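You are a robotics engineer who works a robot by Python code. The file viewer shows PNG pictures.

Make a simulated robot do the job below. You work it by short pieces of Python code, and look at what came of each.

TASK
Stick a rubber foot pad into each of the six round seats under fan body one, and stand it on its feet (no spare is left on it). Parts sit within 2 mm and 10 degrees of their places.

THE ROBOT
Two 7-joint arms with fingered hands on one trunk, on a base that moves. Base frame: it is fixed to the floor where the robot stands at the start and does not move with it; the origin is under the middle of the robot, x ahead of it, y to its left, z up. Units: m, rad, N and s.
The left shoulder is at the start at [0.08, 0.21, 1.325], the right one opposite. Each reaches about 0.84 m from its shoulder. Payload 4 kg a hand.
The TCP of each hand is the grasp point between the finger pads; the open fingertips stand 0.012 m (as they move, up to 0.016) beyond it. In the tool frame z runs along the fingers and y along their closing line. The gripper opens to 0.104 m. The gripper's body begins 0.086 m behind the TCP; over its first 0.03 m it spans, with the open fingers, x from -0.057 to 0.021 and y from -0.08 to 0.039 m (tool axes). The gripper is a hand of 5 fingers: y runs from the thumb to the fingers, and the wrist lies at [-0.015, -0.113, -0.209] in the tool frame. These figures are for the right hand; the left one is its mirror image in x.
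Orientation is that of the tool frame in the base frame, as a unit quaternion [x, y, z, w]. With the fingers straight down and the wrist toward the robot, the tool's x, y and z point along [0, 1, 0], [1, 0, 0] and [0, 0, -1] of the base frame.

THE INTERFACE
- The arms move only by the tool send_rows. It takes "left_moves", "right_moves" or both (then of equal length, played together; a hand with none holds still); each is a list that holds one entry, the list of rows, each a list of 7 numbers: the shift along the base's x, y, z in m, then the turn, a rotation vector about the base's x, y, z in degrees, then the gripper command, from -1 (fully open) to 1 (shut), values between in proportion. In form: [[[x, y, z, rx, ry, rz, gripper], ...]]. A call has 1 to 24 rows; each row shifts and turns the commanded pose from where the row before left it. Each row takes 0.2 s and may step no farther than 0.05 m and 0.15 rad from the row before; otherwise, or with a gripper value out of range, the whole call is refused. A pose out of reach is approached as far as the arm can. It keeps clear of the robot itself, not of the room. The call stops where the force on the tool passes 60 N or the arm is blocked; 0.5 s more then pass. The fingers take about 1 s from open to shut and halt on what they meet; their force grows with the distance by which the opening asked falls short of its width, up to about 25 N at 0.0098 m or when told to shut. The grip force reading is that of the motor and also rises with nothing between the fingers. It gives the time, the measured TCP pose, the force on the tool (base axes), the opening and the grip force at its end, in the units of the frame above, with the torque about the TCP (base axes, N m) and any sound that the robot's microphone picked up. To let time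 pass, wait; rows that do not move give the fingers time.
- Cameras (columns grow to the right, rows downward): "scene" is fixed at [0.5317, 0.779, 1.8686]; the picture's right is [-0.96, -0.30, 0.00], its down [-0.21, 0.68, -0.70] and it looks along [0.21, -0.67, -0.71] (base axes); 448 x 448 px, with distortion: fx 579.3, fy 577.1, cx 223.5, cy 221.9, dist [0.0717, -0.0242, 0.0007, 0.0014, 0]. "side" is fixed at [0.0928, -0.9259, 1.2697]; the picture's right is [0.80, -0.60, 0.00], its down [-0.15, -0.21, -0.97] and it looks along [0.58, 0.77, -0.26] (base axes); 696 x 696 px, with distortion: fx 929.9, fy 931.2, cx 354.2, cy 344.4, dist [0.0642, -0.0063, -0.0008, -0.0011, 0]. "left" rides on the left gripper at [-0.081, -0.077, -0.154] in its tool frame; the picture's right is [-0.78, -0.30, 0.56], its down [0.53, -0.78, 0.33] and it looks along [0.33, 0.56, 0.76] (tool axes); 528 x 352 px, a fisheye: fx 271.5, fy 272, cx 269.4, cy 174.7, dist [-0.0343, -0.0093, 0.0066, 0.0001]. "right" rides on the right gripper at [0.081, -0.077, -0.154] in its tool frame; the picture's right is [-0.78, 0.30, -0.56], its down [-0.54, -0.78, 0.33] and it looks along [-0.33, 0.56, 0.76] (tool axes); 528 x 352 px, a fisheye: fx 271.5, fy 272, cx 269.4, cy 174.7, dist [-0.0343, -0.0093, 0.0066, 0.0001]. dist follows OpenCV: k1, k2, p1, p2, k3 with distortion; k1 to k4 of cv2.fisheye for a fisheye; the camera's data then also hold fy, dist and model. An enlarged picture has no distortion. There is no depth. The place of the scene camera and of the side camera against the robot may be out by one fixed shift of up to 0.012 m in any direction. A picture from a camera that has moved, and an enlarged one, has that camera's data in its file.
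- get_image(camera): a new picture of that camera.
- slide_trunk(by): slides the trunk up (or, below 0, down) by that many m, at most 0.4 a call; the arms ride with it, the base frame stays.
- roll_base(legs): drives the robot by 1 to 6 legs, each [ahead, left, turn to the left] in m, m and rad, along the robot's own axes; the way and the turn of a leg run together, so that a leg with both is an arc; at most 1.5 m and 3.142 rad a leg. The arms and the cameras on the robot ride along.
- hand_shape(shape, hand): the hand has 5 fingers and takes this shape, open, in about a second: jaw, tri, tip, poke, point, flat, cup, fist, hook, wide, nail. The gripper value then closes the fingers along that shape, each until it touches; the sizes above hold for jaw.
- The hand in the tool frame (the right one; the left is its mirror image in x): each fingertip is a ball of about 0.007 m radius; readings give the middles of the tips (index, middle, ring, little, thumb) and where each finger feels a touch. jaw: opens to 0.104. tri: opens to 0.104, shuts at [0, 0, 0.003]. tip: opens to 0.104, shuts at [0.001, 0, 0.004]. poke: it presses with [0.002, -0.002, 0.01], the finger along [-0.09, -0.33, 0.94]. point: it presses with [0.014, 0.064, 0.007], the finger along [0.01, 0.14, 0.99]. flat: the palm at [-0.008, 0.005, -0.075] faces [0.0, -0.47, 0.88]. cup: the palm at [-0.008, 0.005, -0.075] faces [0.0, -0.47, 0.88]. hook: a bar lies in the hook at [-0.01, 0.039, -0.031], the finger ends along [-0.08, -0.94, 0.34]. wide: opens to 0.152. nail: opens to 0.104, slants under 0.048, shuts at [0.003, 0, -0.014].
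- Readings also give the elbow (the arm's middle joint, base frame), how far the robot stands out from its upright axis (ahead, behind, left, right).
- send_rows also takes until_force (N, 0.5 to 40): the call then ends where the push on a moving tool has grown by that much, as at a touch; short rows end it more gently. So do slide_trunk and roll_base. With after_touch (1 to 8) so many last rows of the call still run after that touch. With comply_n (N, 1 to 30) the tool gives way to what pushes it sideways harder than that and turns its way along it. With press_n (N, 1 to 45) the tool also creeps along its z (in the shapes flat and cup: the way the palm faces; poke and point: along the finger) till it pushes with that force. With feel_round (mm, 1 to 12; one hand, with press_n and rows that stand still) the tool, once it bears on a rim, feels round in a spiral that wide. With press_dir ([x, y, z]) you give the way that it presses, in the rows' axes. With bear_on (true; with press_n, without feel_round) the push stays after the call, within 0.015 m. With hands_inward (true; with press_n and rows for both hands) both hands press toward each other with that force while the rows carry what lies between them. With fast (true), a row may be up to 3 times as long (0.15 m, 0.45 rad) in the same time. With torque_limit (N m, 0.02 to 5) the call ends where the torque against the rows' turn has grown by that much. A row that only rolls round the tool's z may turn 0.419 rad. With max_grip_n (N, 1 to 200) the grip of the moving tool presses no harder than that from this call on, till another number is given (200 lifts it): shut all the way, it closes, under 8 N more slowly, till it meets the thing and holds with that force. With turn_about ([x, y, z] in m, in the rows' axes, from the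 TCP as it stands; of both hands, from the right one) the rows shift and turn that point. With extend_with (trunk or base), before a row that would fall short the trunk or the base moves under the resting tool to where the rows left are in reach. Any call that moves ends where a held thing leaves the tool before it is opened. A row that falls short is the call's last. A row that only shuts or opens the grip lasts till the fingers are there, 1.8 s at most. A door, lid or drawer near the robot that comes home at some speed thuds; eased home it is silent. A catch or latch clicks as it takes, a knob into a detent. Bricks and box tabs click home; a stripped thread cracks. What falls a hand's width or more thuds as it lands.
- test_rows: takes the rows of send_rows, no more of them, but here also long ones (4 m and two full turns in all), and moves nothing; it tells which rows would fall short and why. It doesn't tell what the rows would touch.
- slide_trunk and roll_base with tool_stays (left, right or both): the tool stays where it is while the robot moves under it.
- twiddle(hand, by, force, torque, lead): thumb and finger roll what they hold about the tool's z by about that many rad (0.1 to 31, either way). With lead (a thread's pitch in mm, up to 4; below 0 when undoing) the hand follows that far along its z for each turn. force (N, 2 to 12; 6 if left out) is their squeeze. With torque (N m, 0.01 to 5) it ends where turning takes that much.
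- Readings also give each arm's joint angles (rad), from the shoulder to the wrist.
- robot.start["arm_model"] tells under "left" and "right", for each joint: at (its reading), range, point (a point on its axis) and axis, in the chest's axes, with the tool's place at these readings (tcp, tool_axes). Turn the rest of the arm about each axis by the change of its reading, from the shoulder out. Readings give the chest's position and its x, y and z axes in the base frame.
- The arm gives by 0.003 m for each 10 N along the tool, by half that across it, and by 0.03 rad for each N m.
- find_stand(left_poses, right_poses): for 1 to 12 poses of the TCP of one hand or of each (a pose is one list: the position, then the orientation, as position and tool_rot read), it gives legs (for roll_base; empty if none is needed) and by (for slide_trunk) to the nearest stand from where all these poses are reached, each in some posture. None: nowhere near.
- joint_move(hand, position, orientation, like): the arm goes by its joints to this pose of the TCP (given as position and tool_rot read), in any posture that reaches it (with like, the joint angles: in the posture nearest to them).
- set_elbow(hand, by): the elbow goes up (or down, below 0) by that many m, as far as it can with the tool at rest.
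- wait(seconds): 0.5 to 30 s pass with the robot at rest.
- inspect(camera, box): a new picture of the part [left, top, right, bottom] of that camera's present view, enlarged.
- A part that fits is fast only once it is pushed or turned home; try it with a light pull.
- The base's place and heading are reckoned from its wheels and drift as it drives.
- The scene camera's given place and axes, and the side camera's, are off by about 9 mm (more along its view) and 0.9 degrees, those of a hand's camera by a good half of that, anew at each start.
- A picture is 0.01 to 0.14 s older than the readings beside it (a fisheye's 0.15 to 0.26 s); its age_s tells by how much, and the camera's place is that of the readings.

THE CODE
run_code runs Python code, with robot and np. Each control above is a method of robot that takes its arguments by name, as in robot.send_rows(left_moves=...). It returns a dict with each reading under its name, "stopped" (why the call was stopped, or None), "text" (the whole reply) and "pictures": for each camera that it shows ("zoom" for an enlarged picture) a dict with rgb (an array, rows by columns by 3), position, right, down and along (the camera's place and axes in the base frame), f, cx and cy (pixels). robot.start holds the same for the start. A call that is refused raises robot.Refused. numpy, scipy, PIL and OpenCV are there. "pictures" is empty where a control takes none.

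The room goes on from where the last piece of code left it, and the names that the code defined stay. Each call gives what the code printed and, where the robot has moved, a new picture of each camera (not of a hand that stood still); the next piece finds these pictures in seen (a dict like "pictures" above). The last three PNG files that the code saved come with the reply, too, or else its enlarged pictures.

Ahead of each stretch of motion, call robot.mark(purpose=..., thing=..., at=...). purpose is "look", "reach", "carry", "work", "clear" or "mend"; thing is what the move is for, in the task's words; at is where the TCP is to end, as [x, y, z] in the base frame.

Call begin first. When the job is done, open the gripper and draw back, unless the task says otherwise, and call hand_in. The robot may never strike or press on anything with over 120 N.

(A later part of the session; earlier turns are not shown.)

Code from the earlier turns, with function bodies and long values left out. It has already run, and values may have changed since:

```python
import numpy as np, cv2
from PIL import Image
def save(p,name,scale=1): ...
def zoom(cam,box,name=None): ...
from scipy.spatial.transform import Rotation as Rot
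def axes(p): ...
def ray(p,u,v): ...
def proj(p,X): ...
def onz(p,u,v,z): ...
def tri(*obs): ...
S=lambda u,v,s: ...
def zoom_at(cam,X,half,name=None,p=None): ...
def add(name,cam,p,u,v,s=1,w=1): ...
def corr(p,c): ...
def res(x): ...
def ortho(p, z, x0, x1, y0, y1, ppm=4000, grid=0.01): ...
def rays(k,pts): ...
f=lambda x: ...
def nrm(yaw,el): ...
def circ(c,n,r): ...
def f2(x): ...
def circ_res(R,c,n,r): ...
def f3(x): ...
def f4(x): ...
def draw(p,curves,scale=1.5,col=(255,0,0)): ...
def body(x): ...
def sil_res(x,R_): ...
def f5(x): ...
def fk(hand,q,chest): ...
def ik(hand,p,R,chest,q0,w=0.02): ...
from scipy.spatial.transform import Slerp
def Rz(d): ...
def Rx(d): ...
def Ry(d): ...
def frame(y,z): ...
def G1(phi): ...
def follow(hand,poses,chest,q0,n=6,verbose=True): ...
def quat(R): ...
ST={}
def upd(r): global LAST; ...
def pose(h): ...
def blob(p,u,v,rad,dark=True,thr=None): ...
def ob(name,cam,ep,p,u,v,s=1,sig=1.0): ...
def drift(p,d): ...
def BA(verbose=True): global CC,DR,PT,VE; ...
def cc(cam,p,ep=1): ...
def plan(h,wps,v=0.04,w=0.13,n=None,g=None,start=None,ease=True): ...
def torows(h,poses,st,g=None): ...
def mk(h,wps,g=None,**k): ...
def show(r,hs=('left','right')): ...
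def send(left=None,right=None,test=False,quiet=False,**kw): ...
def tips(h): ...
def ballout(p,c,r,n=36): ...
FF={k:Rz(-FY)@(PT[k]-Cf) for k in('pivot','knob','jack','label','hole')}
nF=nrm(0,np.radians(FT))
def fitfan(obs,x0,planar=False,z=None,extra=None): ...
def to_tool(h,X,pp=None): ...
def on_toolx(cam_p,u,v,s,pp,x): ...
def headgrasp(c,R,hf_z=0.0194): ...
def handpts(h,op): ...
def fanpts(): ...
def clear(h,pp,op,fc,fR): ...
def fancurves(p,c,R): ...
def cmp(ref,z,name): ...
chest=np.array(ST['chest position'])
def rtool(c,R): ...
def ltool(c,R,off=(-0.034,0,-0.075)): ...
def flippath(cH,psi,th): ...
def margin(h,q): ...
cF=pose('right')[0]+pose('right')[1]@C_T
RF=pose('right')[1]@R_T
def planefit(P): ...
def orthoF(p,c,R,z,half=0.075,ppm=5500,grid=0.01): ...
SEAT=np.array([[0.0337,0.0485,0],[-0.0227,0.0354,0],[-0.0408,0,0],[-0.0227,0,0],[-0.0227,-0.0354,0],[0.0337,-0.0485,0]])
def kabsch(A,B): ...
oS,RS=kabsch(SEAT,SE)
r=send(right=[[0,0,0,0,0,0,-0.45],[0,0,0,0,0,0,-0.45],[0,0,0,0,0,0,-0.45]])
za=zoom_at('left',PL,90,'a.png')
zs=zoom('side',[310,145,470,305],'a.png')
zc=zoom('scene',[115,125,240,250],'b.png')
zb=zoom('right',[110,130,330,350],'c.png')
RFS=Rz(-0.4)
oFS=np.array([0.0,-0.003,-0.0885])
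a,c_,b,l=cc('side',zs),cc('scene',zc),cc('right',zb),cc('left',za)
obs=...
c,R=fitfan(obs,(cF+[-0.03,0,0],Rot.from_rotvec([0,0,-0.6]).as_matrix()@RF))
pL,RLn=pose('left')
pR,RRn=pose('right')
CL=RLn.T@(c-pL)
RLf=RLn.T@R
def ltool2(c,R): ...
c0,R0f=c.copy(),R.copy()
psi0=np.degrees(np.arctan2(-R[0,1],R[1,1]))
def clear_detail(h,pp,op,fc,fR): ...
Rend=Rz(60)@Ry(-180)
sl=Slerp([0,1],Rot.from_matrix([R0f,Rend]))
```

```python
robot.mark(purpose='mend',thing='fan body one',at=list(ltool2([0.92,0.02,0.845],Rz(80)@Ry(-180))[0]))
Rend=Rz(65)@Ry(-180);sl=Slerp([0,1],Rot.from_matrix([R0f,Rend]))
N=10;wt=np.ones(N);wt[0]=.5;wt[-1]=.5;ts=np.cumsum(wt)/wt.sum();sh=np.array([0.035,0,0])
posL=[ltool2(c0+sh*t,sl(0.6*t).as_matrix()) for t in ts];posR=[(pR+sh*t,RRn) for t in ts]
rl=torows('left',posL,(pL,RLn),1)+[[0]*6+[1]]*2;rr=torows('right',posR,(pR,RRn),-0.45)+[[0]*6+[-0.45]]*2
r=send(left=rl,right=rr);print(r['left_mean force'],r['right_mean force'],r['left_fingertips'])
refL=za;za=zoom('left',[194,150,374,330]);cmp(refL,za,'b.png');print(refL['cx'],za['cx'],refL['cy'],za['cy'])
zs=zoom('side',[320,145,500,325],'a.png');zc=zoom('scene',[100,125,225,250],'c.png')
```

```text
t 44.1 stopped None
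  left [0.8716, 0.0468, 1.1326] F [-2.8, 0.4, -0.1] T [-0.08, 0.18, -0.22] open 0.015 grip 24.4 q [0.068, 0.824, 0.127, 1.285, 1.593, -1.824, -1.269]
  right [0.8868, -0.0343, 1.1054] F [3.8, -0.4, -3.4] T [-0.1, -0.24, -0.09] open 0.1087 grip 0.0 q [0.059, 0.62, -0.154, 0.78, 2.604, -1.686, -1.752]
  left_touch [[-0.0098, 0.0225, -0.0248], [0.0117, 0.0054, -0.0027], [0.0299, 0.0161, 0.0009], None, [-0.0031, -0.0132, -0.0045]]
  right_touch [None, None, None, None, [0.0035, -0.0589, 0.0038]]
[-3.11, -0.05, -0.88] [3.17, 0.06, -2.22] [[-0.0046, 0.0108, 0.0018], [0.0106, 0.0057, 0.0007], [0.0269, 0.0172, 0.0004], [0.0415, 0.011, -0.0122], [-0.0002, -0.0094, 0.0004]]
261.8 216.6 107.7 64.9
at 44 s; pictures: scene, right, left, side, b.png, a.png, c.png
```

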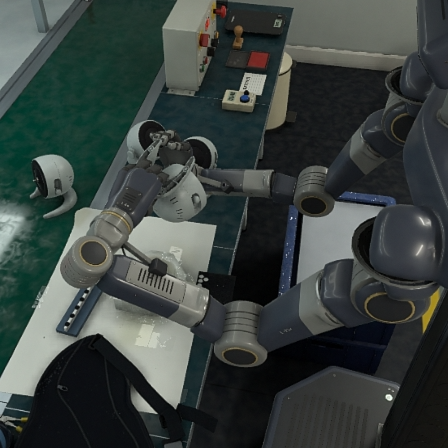

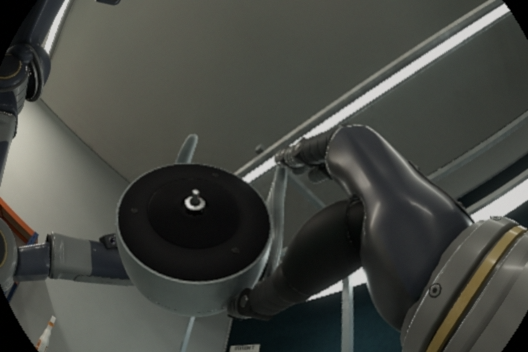

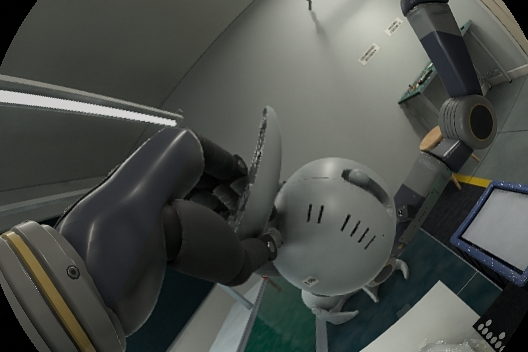

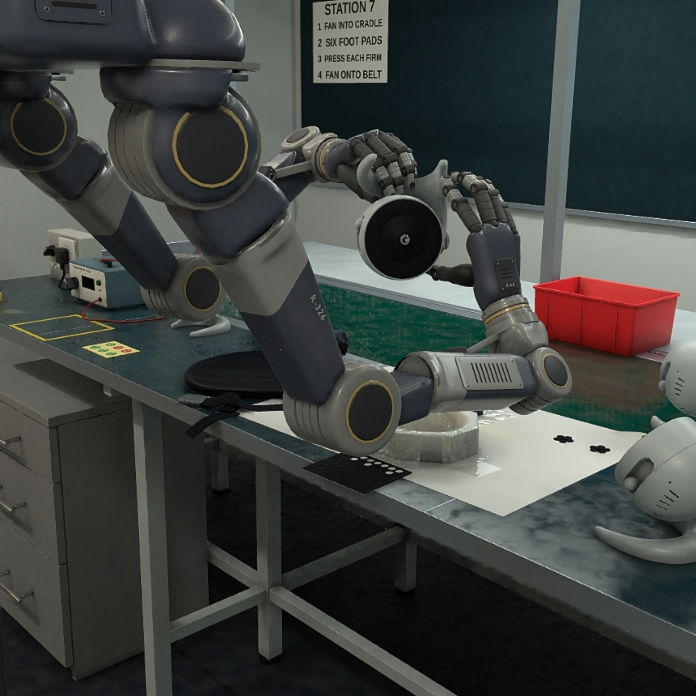

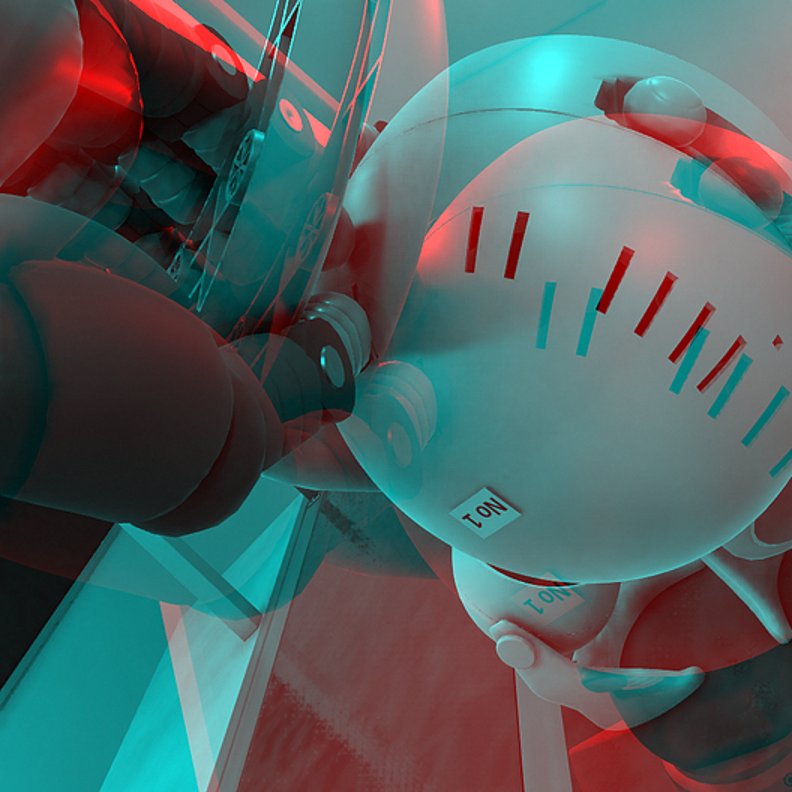

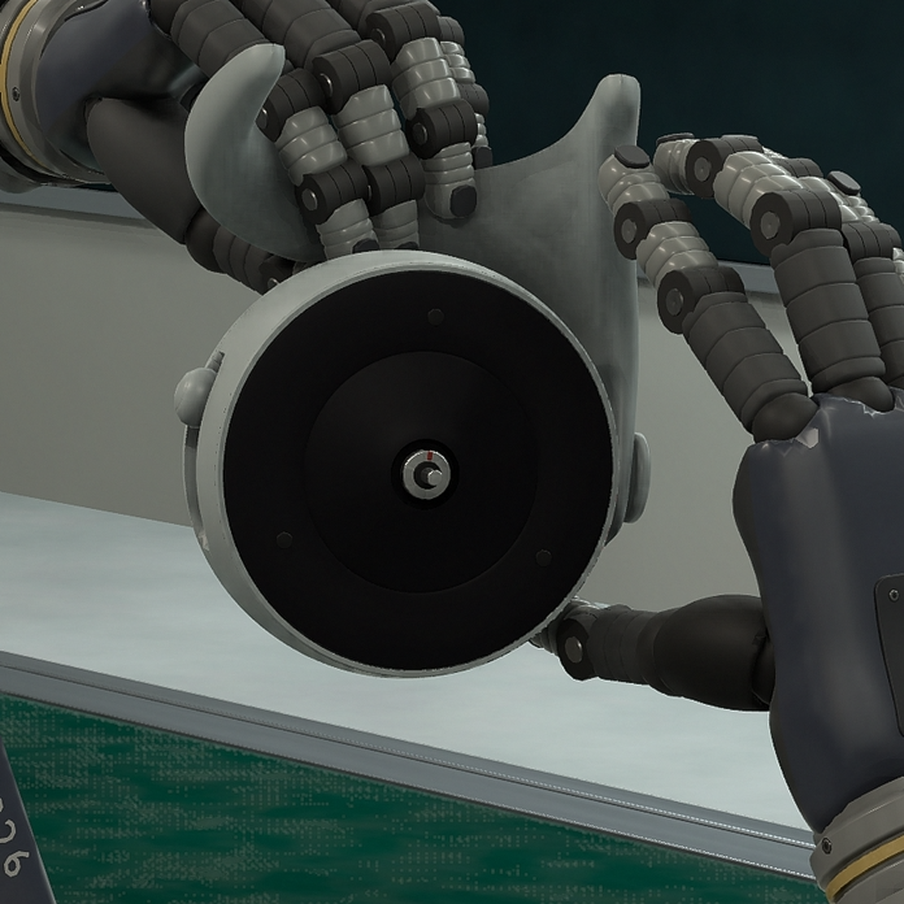

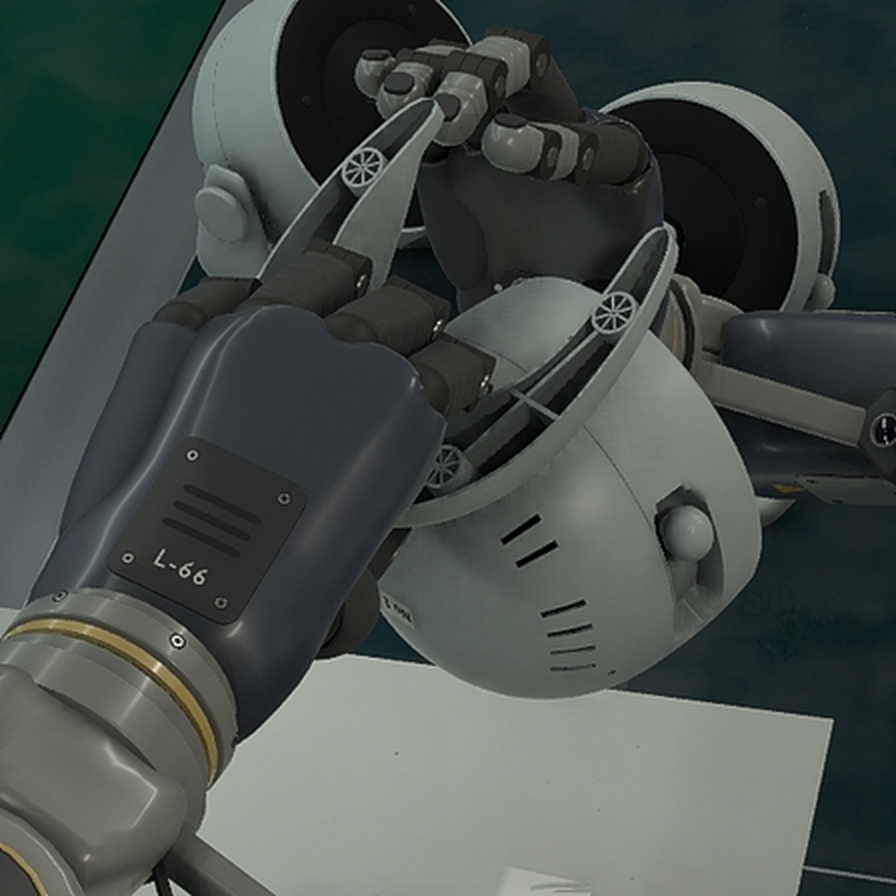

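```python
pL1,RL1=pose('left');pR1,RR1=pose('right')
N=6;ts=np.linspace(0,1,N+1)[1:]
base=ltool2(c0+sh,sl(0.6).as_matrix())
posL=[ltool2(c0+sh+np.array([0,0.004,0.003])*t,sl(0.6+0.17*t).as_matrix()) for t in ts]
posR=[(pR1+np.array([0.005,-0.012,-0.008])*t,RR1) for t in ts]
rl=torows('left',posL,base,1)+[[0]*6+[1]]*3;rr=torows('right',posR,(pR1,RR1),-0.45)+[[0]*6+[-0.45]]*3
r=send(left=rl,right=rr);print(r['left_mean force'],r['right_mean force'],r['left_fingertips'])
refL=za;za=zoom('left',[194,150,374,330]);cmp(refL,za,'b.png')
zs=zoom('side',[320,145,500,325],'a.png');zc=zoom('scene',[100,125,225,250],'c.png')
```

```text
t 46.9 stopped None
  left [0.8662, 0.0429, 1.1429] F [-0.5, -0.2, -3.1] T [0.13, -0.04, 0.0] open 0.0141 grip 25.3 q [0.099, 0.883, 0.03, 1.377, 1.515, -1.831, -1.22]
  right [0.8912, -0.0448, 1.0984] F [0.2, 0.0, 0.5] T [-0.02, 0.0, 0.03] open 0.1072 grip 0.1 q [0.077, 0.639, -0.148, 0.728, 2.601, -1.726, -1.744]
  left_touch [[-0.0092, 0.0217, -0.0237], [0.0124, 0.0057, -0.0045], [0.0275, 0.0166, -0.0007], [0.0404, 0.0123, -0.0062], [0.0001, -0.0136, 0.0002]]
[0.03, -0.04, -3.3] [-0.04, -0.02, -0.12] [[-0.0062, 0.0097, 0.0017], [0.012, 0.0053, 0.0015], [0.0282, 0.0173, -0.0008], [0.0429, 0.0117, -0.0122], [0.0019, -0.0101, 0.0015]]
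at 47 s; pictures: scene, right, left, side, b.png, a.png, c.png
```

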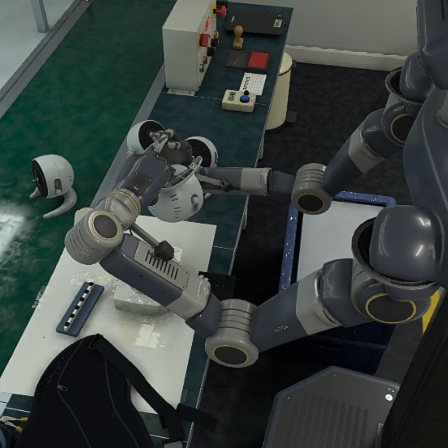

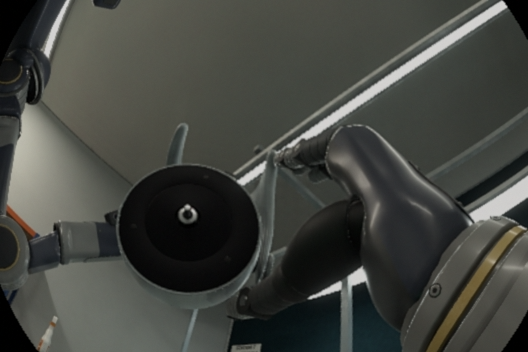

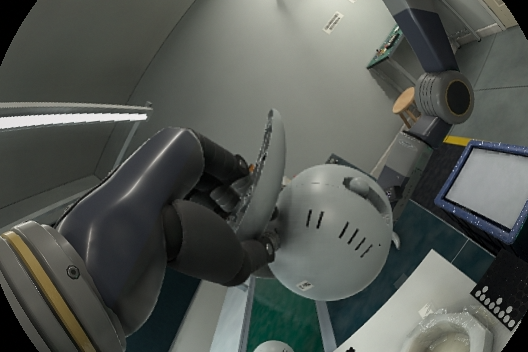

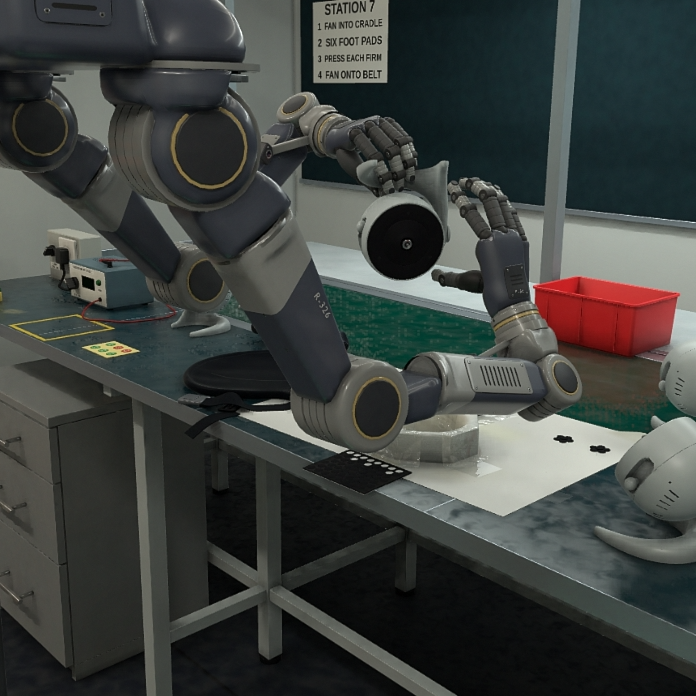

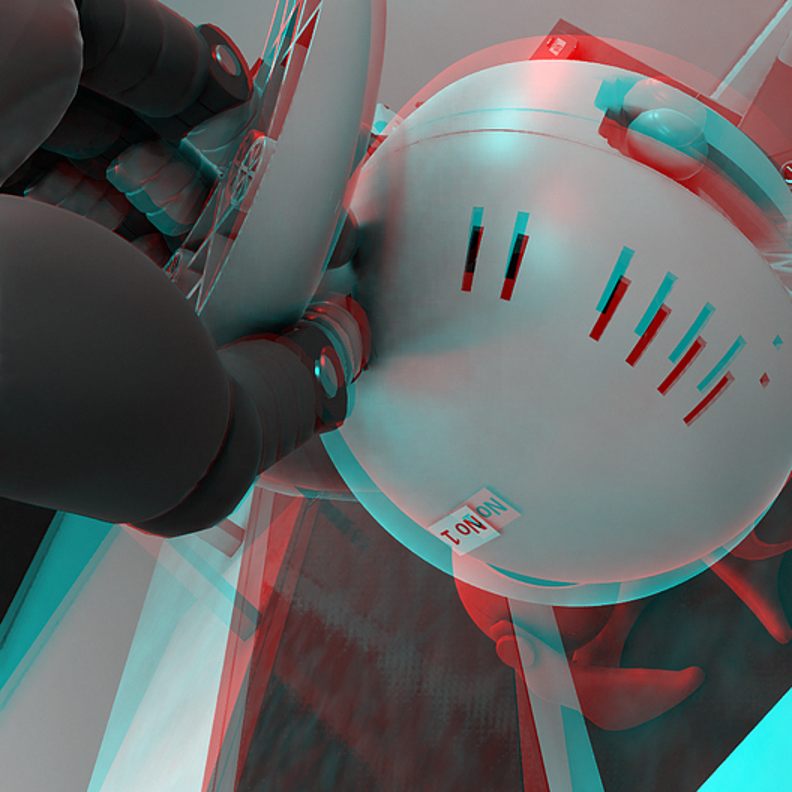

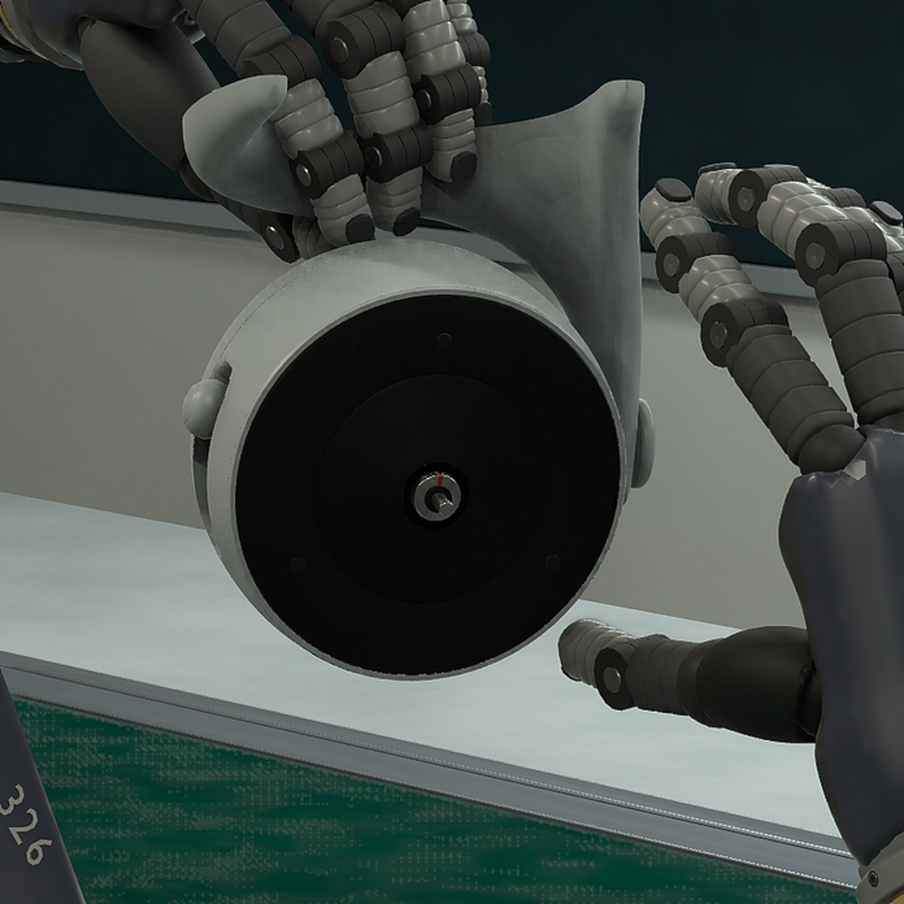

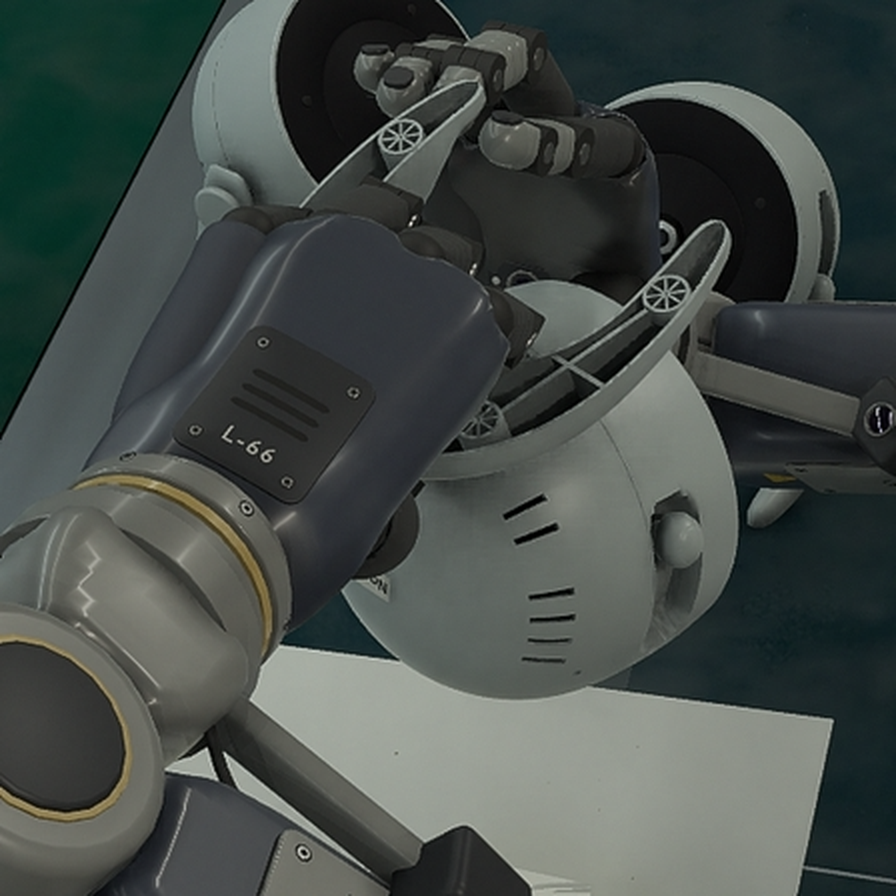

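```python
zb=zoom('right',[100,110,310,320],'a.png')
a,c_,b,l=cc('side',zs),cc('scene',zc),cc('right',zb),cc('left',za)
obs=[('shaft',a,446,506,1.3),('s0',c_,666,294,2),('s5',c_,401,136,2),('s1',c_,481,419,2),('knob',c_,676,541,2),('hole',c_,577,673,2),('knob',a,205,406,1.3),('pivot',a,643,443,1.3)]
obs+=[('ball',a,*uv,1.3) for uv in[(300,262),(215,350)][:0]]+[('ball',c_,*uv,2) for uv in[(400,662),(520,699),(350,600)]]
cg=pose('left')[0]+pose('left')[1]@CL;Rg=pose('left')[1]@RLf
c,R=fitfan(obs,(cg,Rg));print(c,c-cg,np.degrees(Rot.from_matrix(R@Rg.T).as_rotvec()));print(R)
def fancurves(p,c,R):
    n=R@nF;return [ballout(p,c,0.0545,60),circ(c-0.0022*n,n,0.0545)[::25],circ(c+0.033*n,n,0.052)[::25],np.array([c+R@v for v in FF.values()])]
for nm,p,s in[('a.png',b,1.5),('b.png',a,1.3),('c.png',l,1.5)]:
    Image.fromarray(draw(p,fancurves(p,c,R),s)).save(nm)
```

```text
res mm [ 0.5 -0.4  0.1 -0.   0.4 -0.5  1.8  1.2 -0.4  0.4  1.2 -1.  -0.7 -2.1
  1.8  0.1 -0.5  0.5  2.8 -2.3 -0.7 -0.9  0.7 -0.5  0.7  0.1 -0.7]
[0.8581 0.0113 1.0881] [ 0.0019  0.0007 -0.0009] [-0.6016 -1.6467  0.7542]
[[-0.4195 -0.904  -0.0817]
 [-0.8759  0.4268 -0.2249]
 [ 0.2382 -0.0228 -0.971 ]]
at 47 s; pictures: a.png, b.png, c.png
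```

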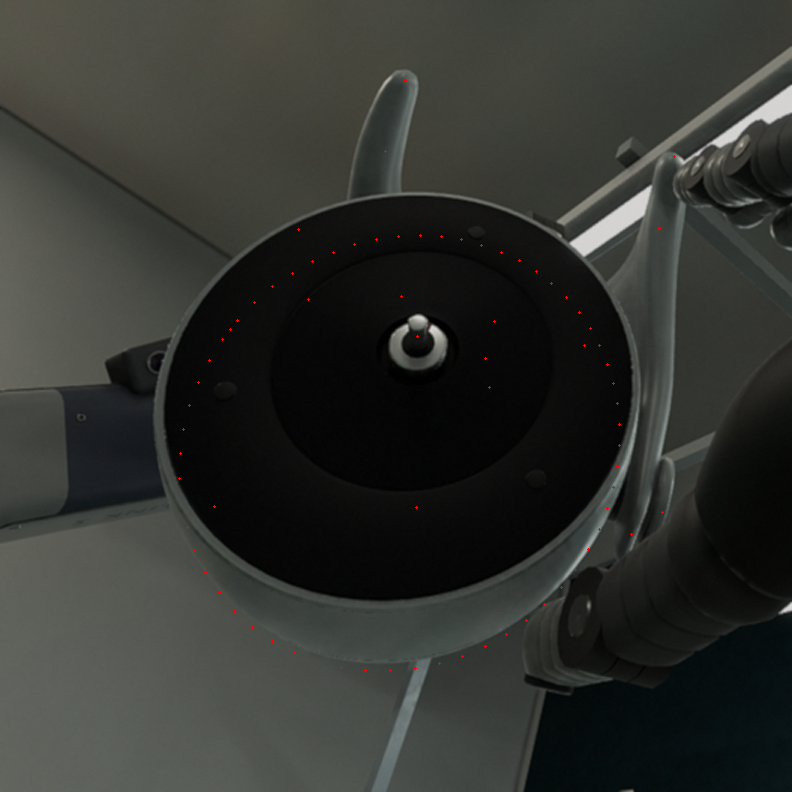

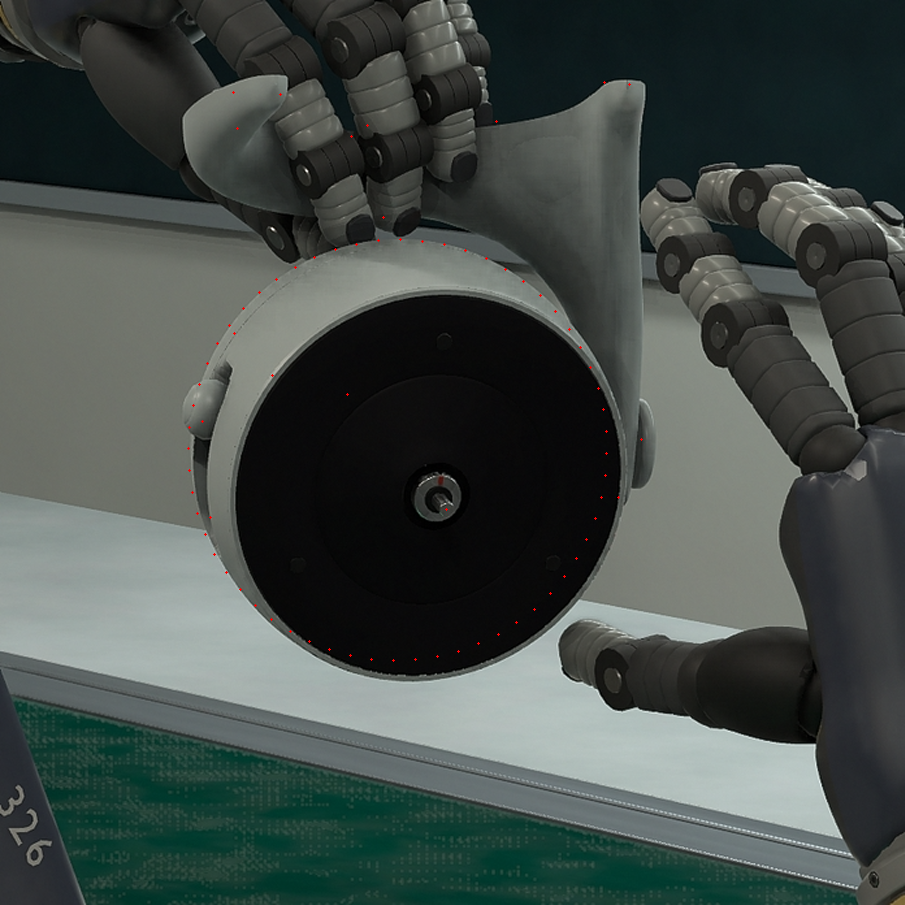

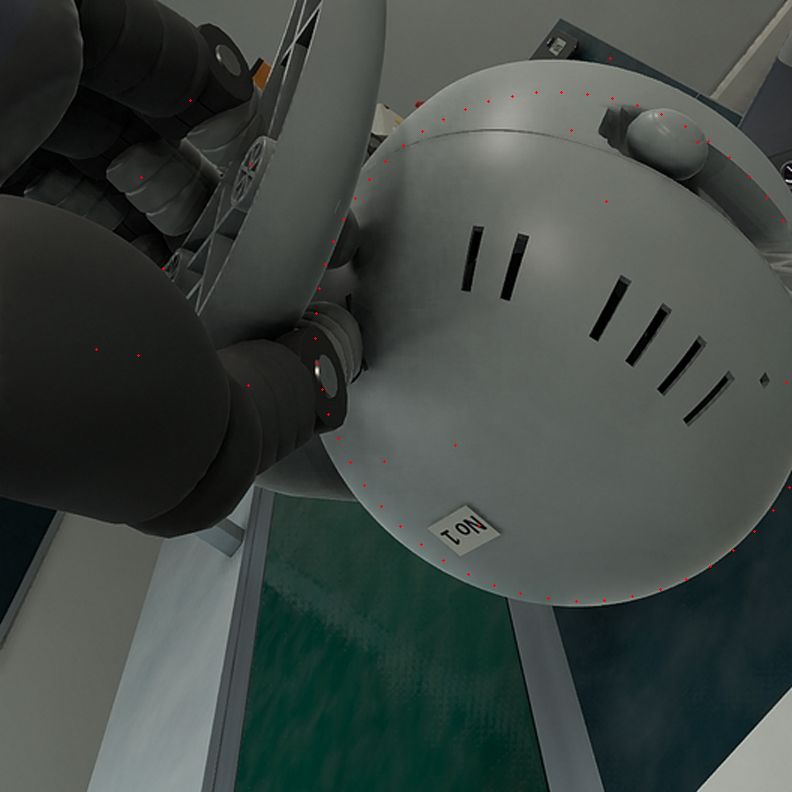

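```python
pL,RLn=pose('left');pR,RRn=pose('right')
CL=RLn.T@(c-pL);RLf=RLn.T@R
HOLE=np.array([0.920,0.0185,0.821]);PSI2=72
Rin=Rz(PSI2)@Ry(-180);cin=HOLE-0.005*Rin[:,0];cin[2]=0.885
Rpark=Rot.from_rotvec(np.radians([-12,0,0])).as_matrix()@RRn
posR,stR=plan('right',[(pR+[-0.005,-0.065,0.0],RRn),(np.array([0.82,-0.18,1.09]),Slerp([0,1],Rot.from_matrix([RRn,Rpark]))(0.7).as_matrix()),(np.array([0.775,-0.215,1.075]),Rpark)],n=9)
posL,stL=plan('left',[ltool2([0.90,0.018,1.03],Rz(68)@Ry(-177)),ltool2(cin+[0,0,0.05],Rin),ltool2(cin,Rin)],n=11)
posL=[stL]*2+posL;posR=posR+[posR[-1]]*(len(posL)-len(posR))
print(np.round([clear('right',b,0.11,a[0]+a[1]@CL,a[1]@RLf) for a,b in zip(posL,posR)],3))
print('wrist',[np.round(b[0]+b[1]@[-0.015,-0.113,-0.209],2) for b in posR[::2]])
rl=torows('left',posL,stL,1)+[[0]*6+[1]];rr=torows('right',posR,stR,-0.45)+[[0]*6+[-0.45]]
send(left=rl,right=rr,test=True)
```

```text
[0.01  0.031 0.054 0.075 0.102 0.132 0.164 0.194 0.204 0.203 0.203 0.206
 0.208]
wrist [array([ 0.9 , -0.23,  0.93]), array([ 0.9 , -0.28,  0.93]), array([ 0.86, -0.34,  0.94]), array([ 0.82, -0.38,  0.95]), array([ 0.79, -0.41,  0.94]), array([ 0.79, -0.41,  0.94]), array([ 0.79, -0.41,  0.94])]
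every row is in reach
left fingertips at the last pose, as now bent (base frame): [[0.916, 0.032, 0.945], [0.934, 0.036, 0.95], [0.946, 0.025, 0.963], [0.958, 0.035, 0.975], [0.928, 0.05, 0.94]]
right fingertips at the last pose, as now bent (base frame): [[0.767, -0.218, 1.132], [0.784, -0.22, 1.137], [0.8, -0.224, 1.138], [0.815, -0.244, 1.133], [0.776, -0.21, 1.012]]
at 47 s; pictures: scene, side
```

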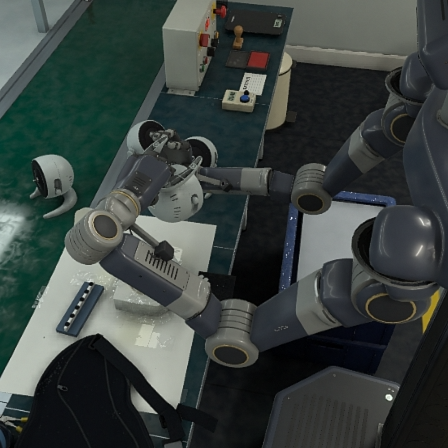

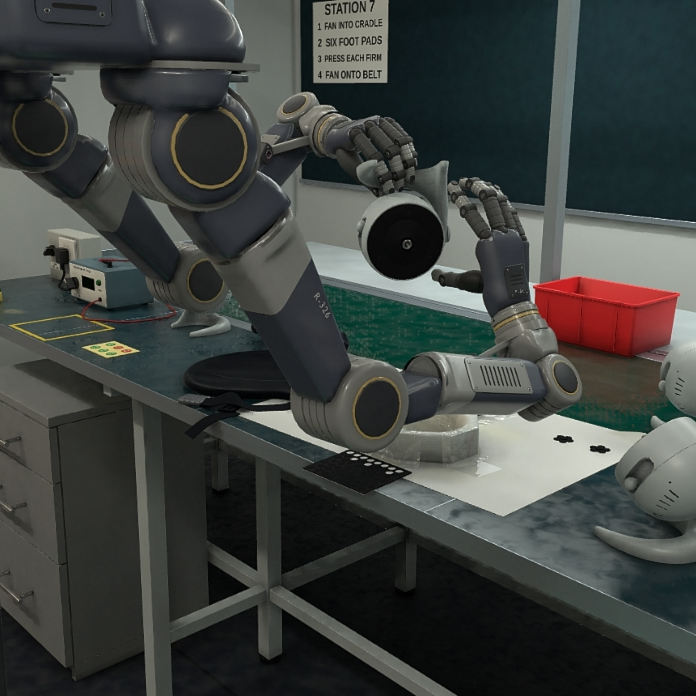

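```python
posR,stR=plan('right',[(pR+[-0.003,-0.04,0.005],RRn),(np.array([0.83,-0.14,1.12]),Slerp([0,1],Rot.from_matrix([RRn,Rpark]))(0.7).as_matrix()),(np.array([0.775,-0.215,1.085]),Rpark)],n=9)
posR=posR+[posR[-1]]*(len(posL)-len(posR))
print(np.round([clear('right',b,0.11,a[0]+a[1]@CL,a[1]@RLf) for a,b in zip(posL,posR)],3))
print('to fan A',np.round([np.linalg.norm(b[0]+b[1]@[-0.015,-0.113,-0.209]-[0.945,-0.368,0.869])-0.064-0.062 for b in posR],3))
rr=torows('right',posR,stR,-0.45)+[[0]*6+[-0.45]]
robot.mark(purpose='carry',thing='fan body one',at=list(ltool2([cin[0],cin[1],0.843],Rin)[0]))
r=send(left=rl,right=rr)
zs=zoom('side',[355,290,515,470],'a.png');zc=zoom('scene',[100,215,205,320],'b.png');za=zoom('left',[214,130,434,350],'c.png')
```

```text
[0.009 0.029 0.045 0.066 0.1   0.136 0.167 0.192 0.203 0.203 0.204 0.208
 0.21 ]
to fan A [0.034 0.012 0.006 0.016 0.028 0.037 0.045 0.054 0.058 0.058 0.058 0.058
 0.058]
t 50.3 stopped None
  left [0.9198, 0.0428, 0.9439] F [0.1, -0.2, -3.9] T [0.06, 0.01, -0.03] open 0.0149 grip 25.6 q [0.115, 0.677, -0.099, 1.154, 1.215, -1.6, -1.696]
  right [0.7746, -0.2182, 1.0853] F [-0.9, 0.0, -0.4] T [0.0, 0.0, -0.01] open 0.1077 grip 0.0 q [0.613, 0.421, -0.099, 1.121, 2.416, -1.974, -1.257]
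  left_touch [[-0.009, 0.0232, -0.0223], [0.009, 0.004, -0.0048], [0.0276, 0.0165, -0.0004], None, [-0.0019, -0.013, -0.0007]]
at 50 s; pictures: scene, right, left, side, a.png, b.png, c.png
```

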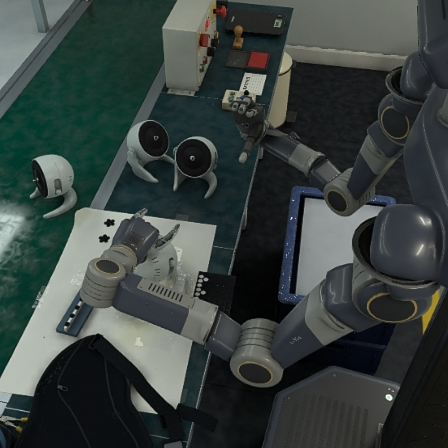

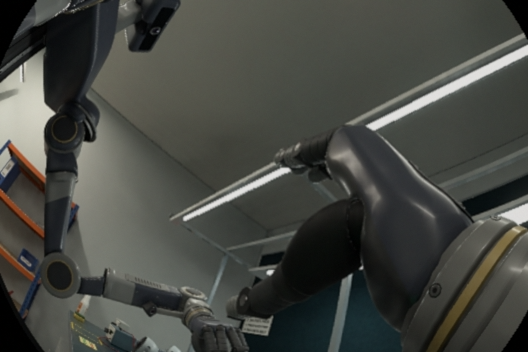

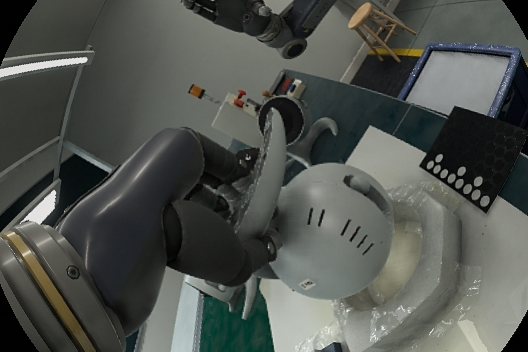

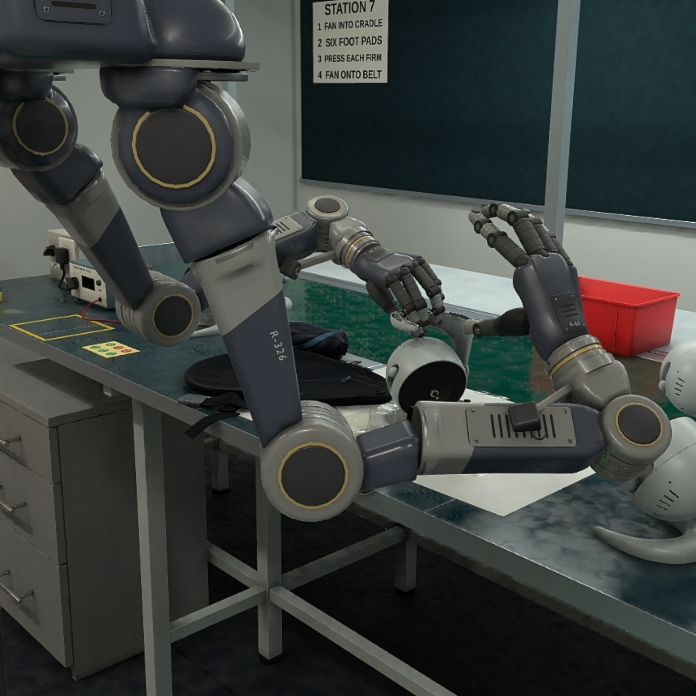

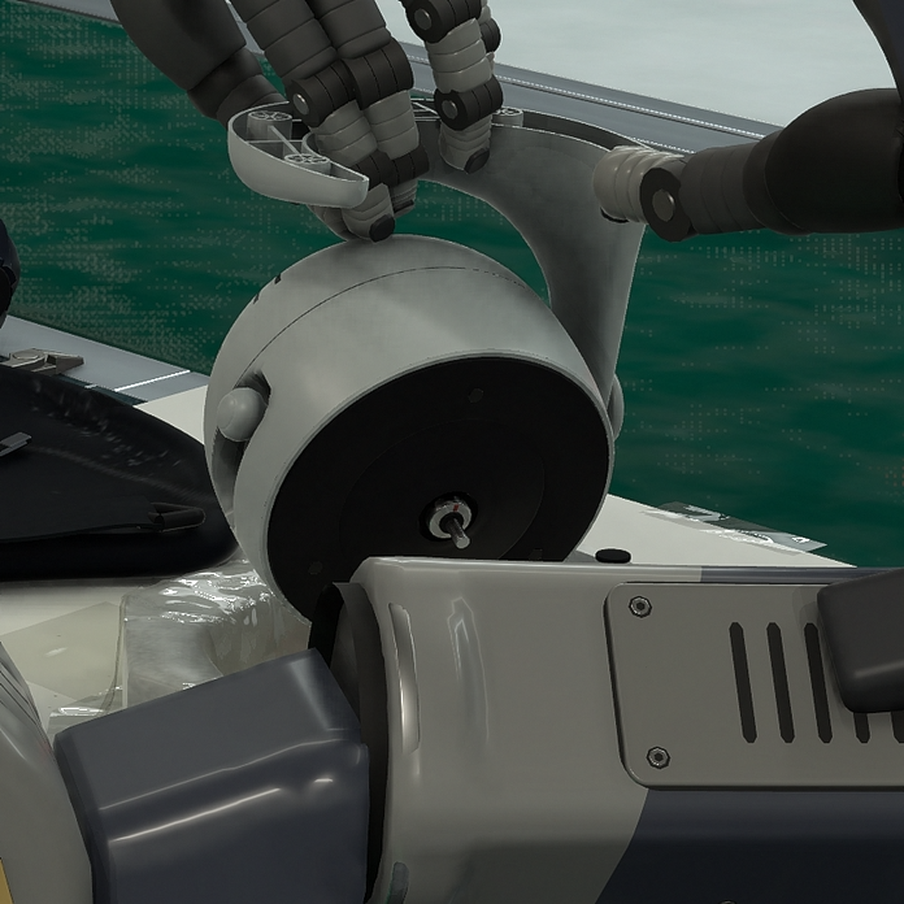

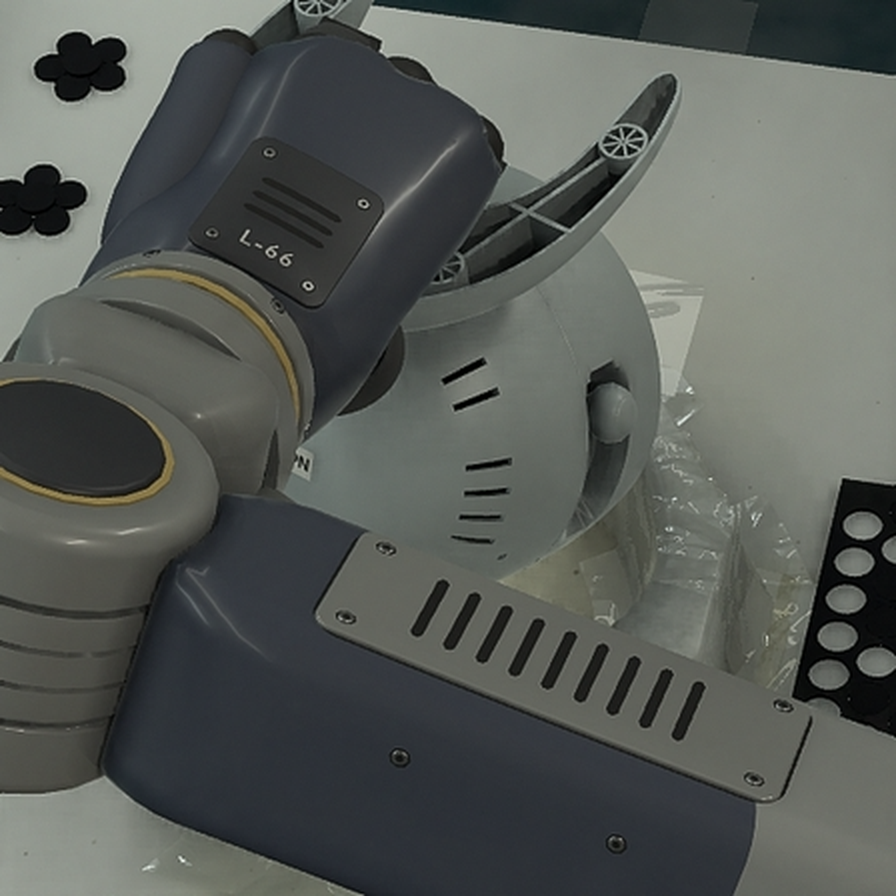

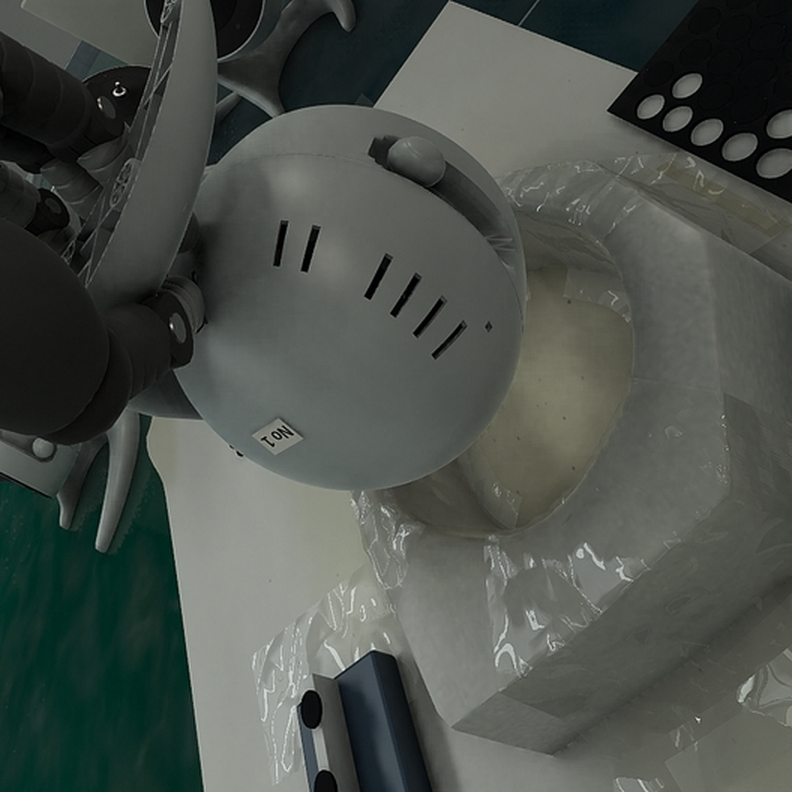

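```python
a,c_=cc('side',zs),cc('scene',zc)
obs=[('s0',a,307,159,1.3),('s1',a,268,116,1.3),('s4',a,503,111,1.3),('shaft',a,461,541,1.3),('knob',a,238,414,1.3),('s0',c_,622,142,2),('s1',c_,446,268,2),('s5',c_,318,2,2),('knob',c_,612,414,2),('hole',c_,502,557,2)]
cg=pose('left')[0]+pose('left')[1]@CL;Rg=pose('left')[1]@RLf
c,R=fitfan(obs,(cg,Rg));print(c,cin,np.degrees(Rot.from_matrix(R@Rin.T).as_rotvec()))
print(tri((a,*S(307,159,1.3)),(c_,*S(622,142,2))),tri((a,*S(268,116,1.3)),(c_,*S(446,268,2))))
```

```text
res mm [-0.2  0.1 -0.2 -0.5  0.6  0.6 -2.1  1.7 -0.8  1.2 -0.7  0.8  2.6 -2.3
 -0.4 -0.3  0.4 -0.4  0.4  2.1 -1.5  1.9  1.   0.1 -1.2 -1.9  1.1 -0.4
 -1.   0.6]
[0.9189 0.0226 0.8821] [0.9215 0.0233 0.885 ] [-0.3592  1.3358  0.7414]
(array([0.8672, 0.0035, 0.9718]), [0.0001349210898527984, 0.00013492108985306152]) (array([0.8946, 0.0536, 0.9702]), [0.000633550047191829, 0.0006335500471918235])
at 50 s; pictures: none, as the robot has not moved
```

```python
rv=np.degrees(Rot.from_matrix(Rin@R.T).as_rotvec())*[0.5,0.5,0]
r=send(left=[[0.001,0.0005,-0.010,rv[0],rv[1],0,1],[0.0005,0,-0.012,0,0,0,1]])
r=send(left=[[0,0,-0.004,0,0,0,1]]*7,until_force=4.5)
r=upd(robot.wait(seconds=0.5));print(r['left_mean force']);show(r,['left'])
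print('centre',pose('left')[0]+pose('left')[1]@CL)
zs=zoom('side',[355,290,515,470],'a.png');zc=zoom('scene',[100,215,205,320],'b.png');za=zoom('left',[214,130,434,350],'c.png')
```

```text
t 51.8 stopped None
  left [0.9263, 0.0431, 0.9221] F [0.0, -0.7, -3.4] T [0.04, 0.02, -0.01] open 0.015 grip 25.2 q [0.115, 0.663, -0.099, 1.103, 1.21, -1.573, -1.77]
  left_touch [[-0.0099, 0.0241, -0.025], [0.0115, 0.0049, -0.0041], [0.0279, 0.015, -0.0009], None, [-0.0013, -0.0122, 0.0009]]
t 53.8 stopped stopped in row 7 (left hand): the force on the tool changed by as much as was asked; the commanded pose now lies on the row's line, as far along as the tool got
  left [0.9245, 0.0426, 0.9016] F [0.3, -0.3, -0.2] T [0.04, 0.0, -0.03] open 0.0151 grip 25.6 q [0.113, 0.646, -0.099, 1.059, 1.21, -1.55, -1.826]
  left_touch [[-0.0098, 0.0237, -0.0246], [0.0134, 0.0053, -0.0039], [0.0275, 0.0147, -0.0014], None, [-0.0021, -0.0124, 0.001]]
[-0.56, 0.54, -0.55]
t 54.3 stopped None
  left [0.9247, 0.0422, 0.9017] F [-0.5, -0.4, -1.1] T [0.08, 0.04, 0.01] open 0.0151 grip 24.9 q [0.113, 0.648, -0.099, 1.058, 1.208, -1.548, -1.824]
  left_touch [[-0.0097, 0.0231, -0.0252], [0.0131, 0.0047, -0.0043], [0.0281, 0.0156, -0.0023], None, [-0.0022, -0.0122, -0.0005]]
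centre [0.9244 0.0238 0.8407]
at 54 s; pictures: scene, left, side, a.png, b.png, c.png
```

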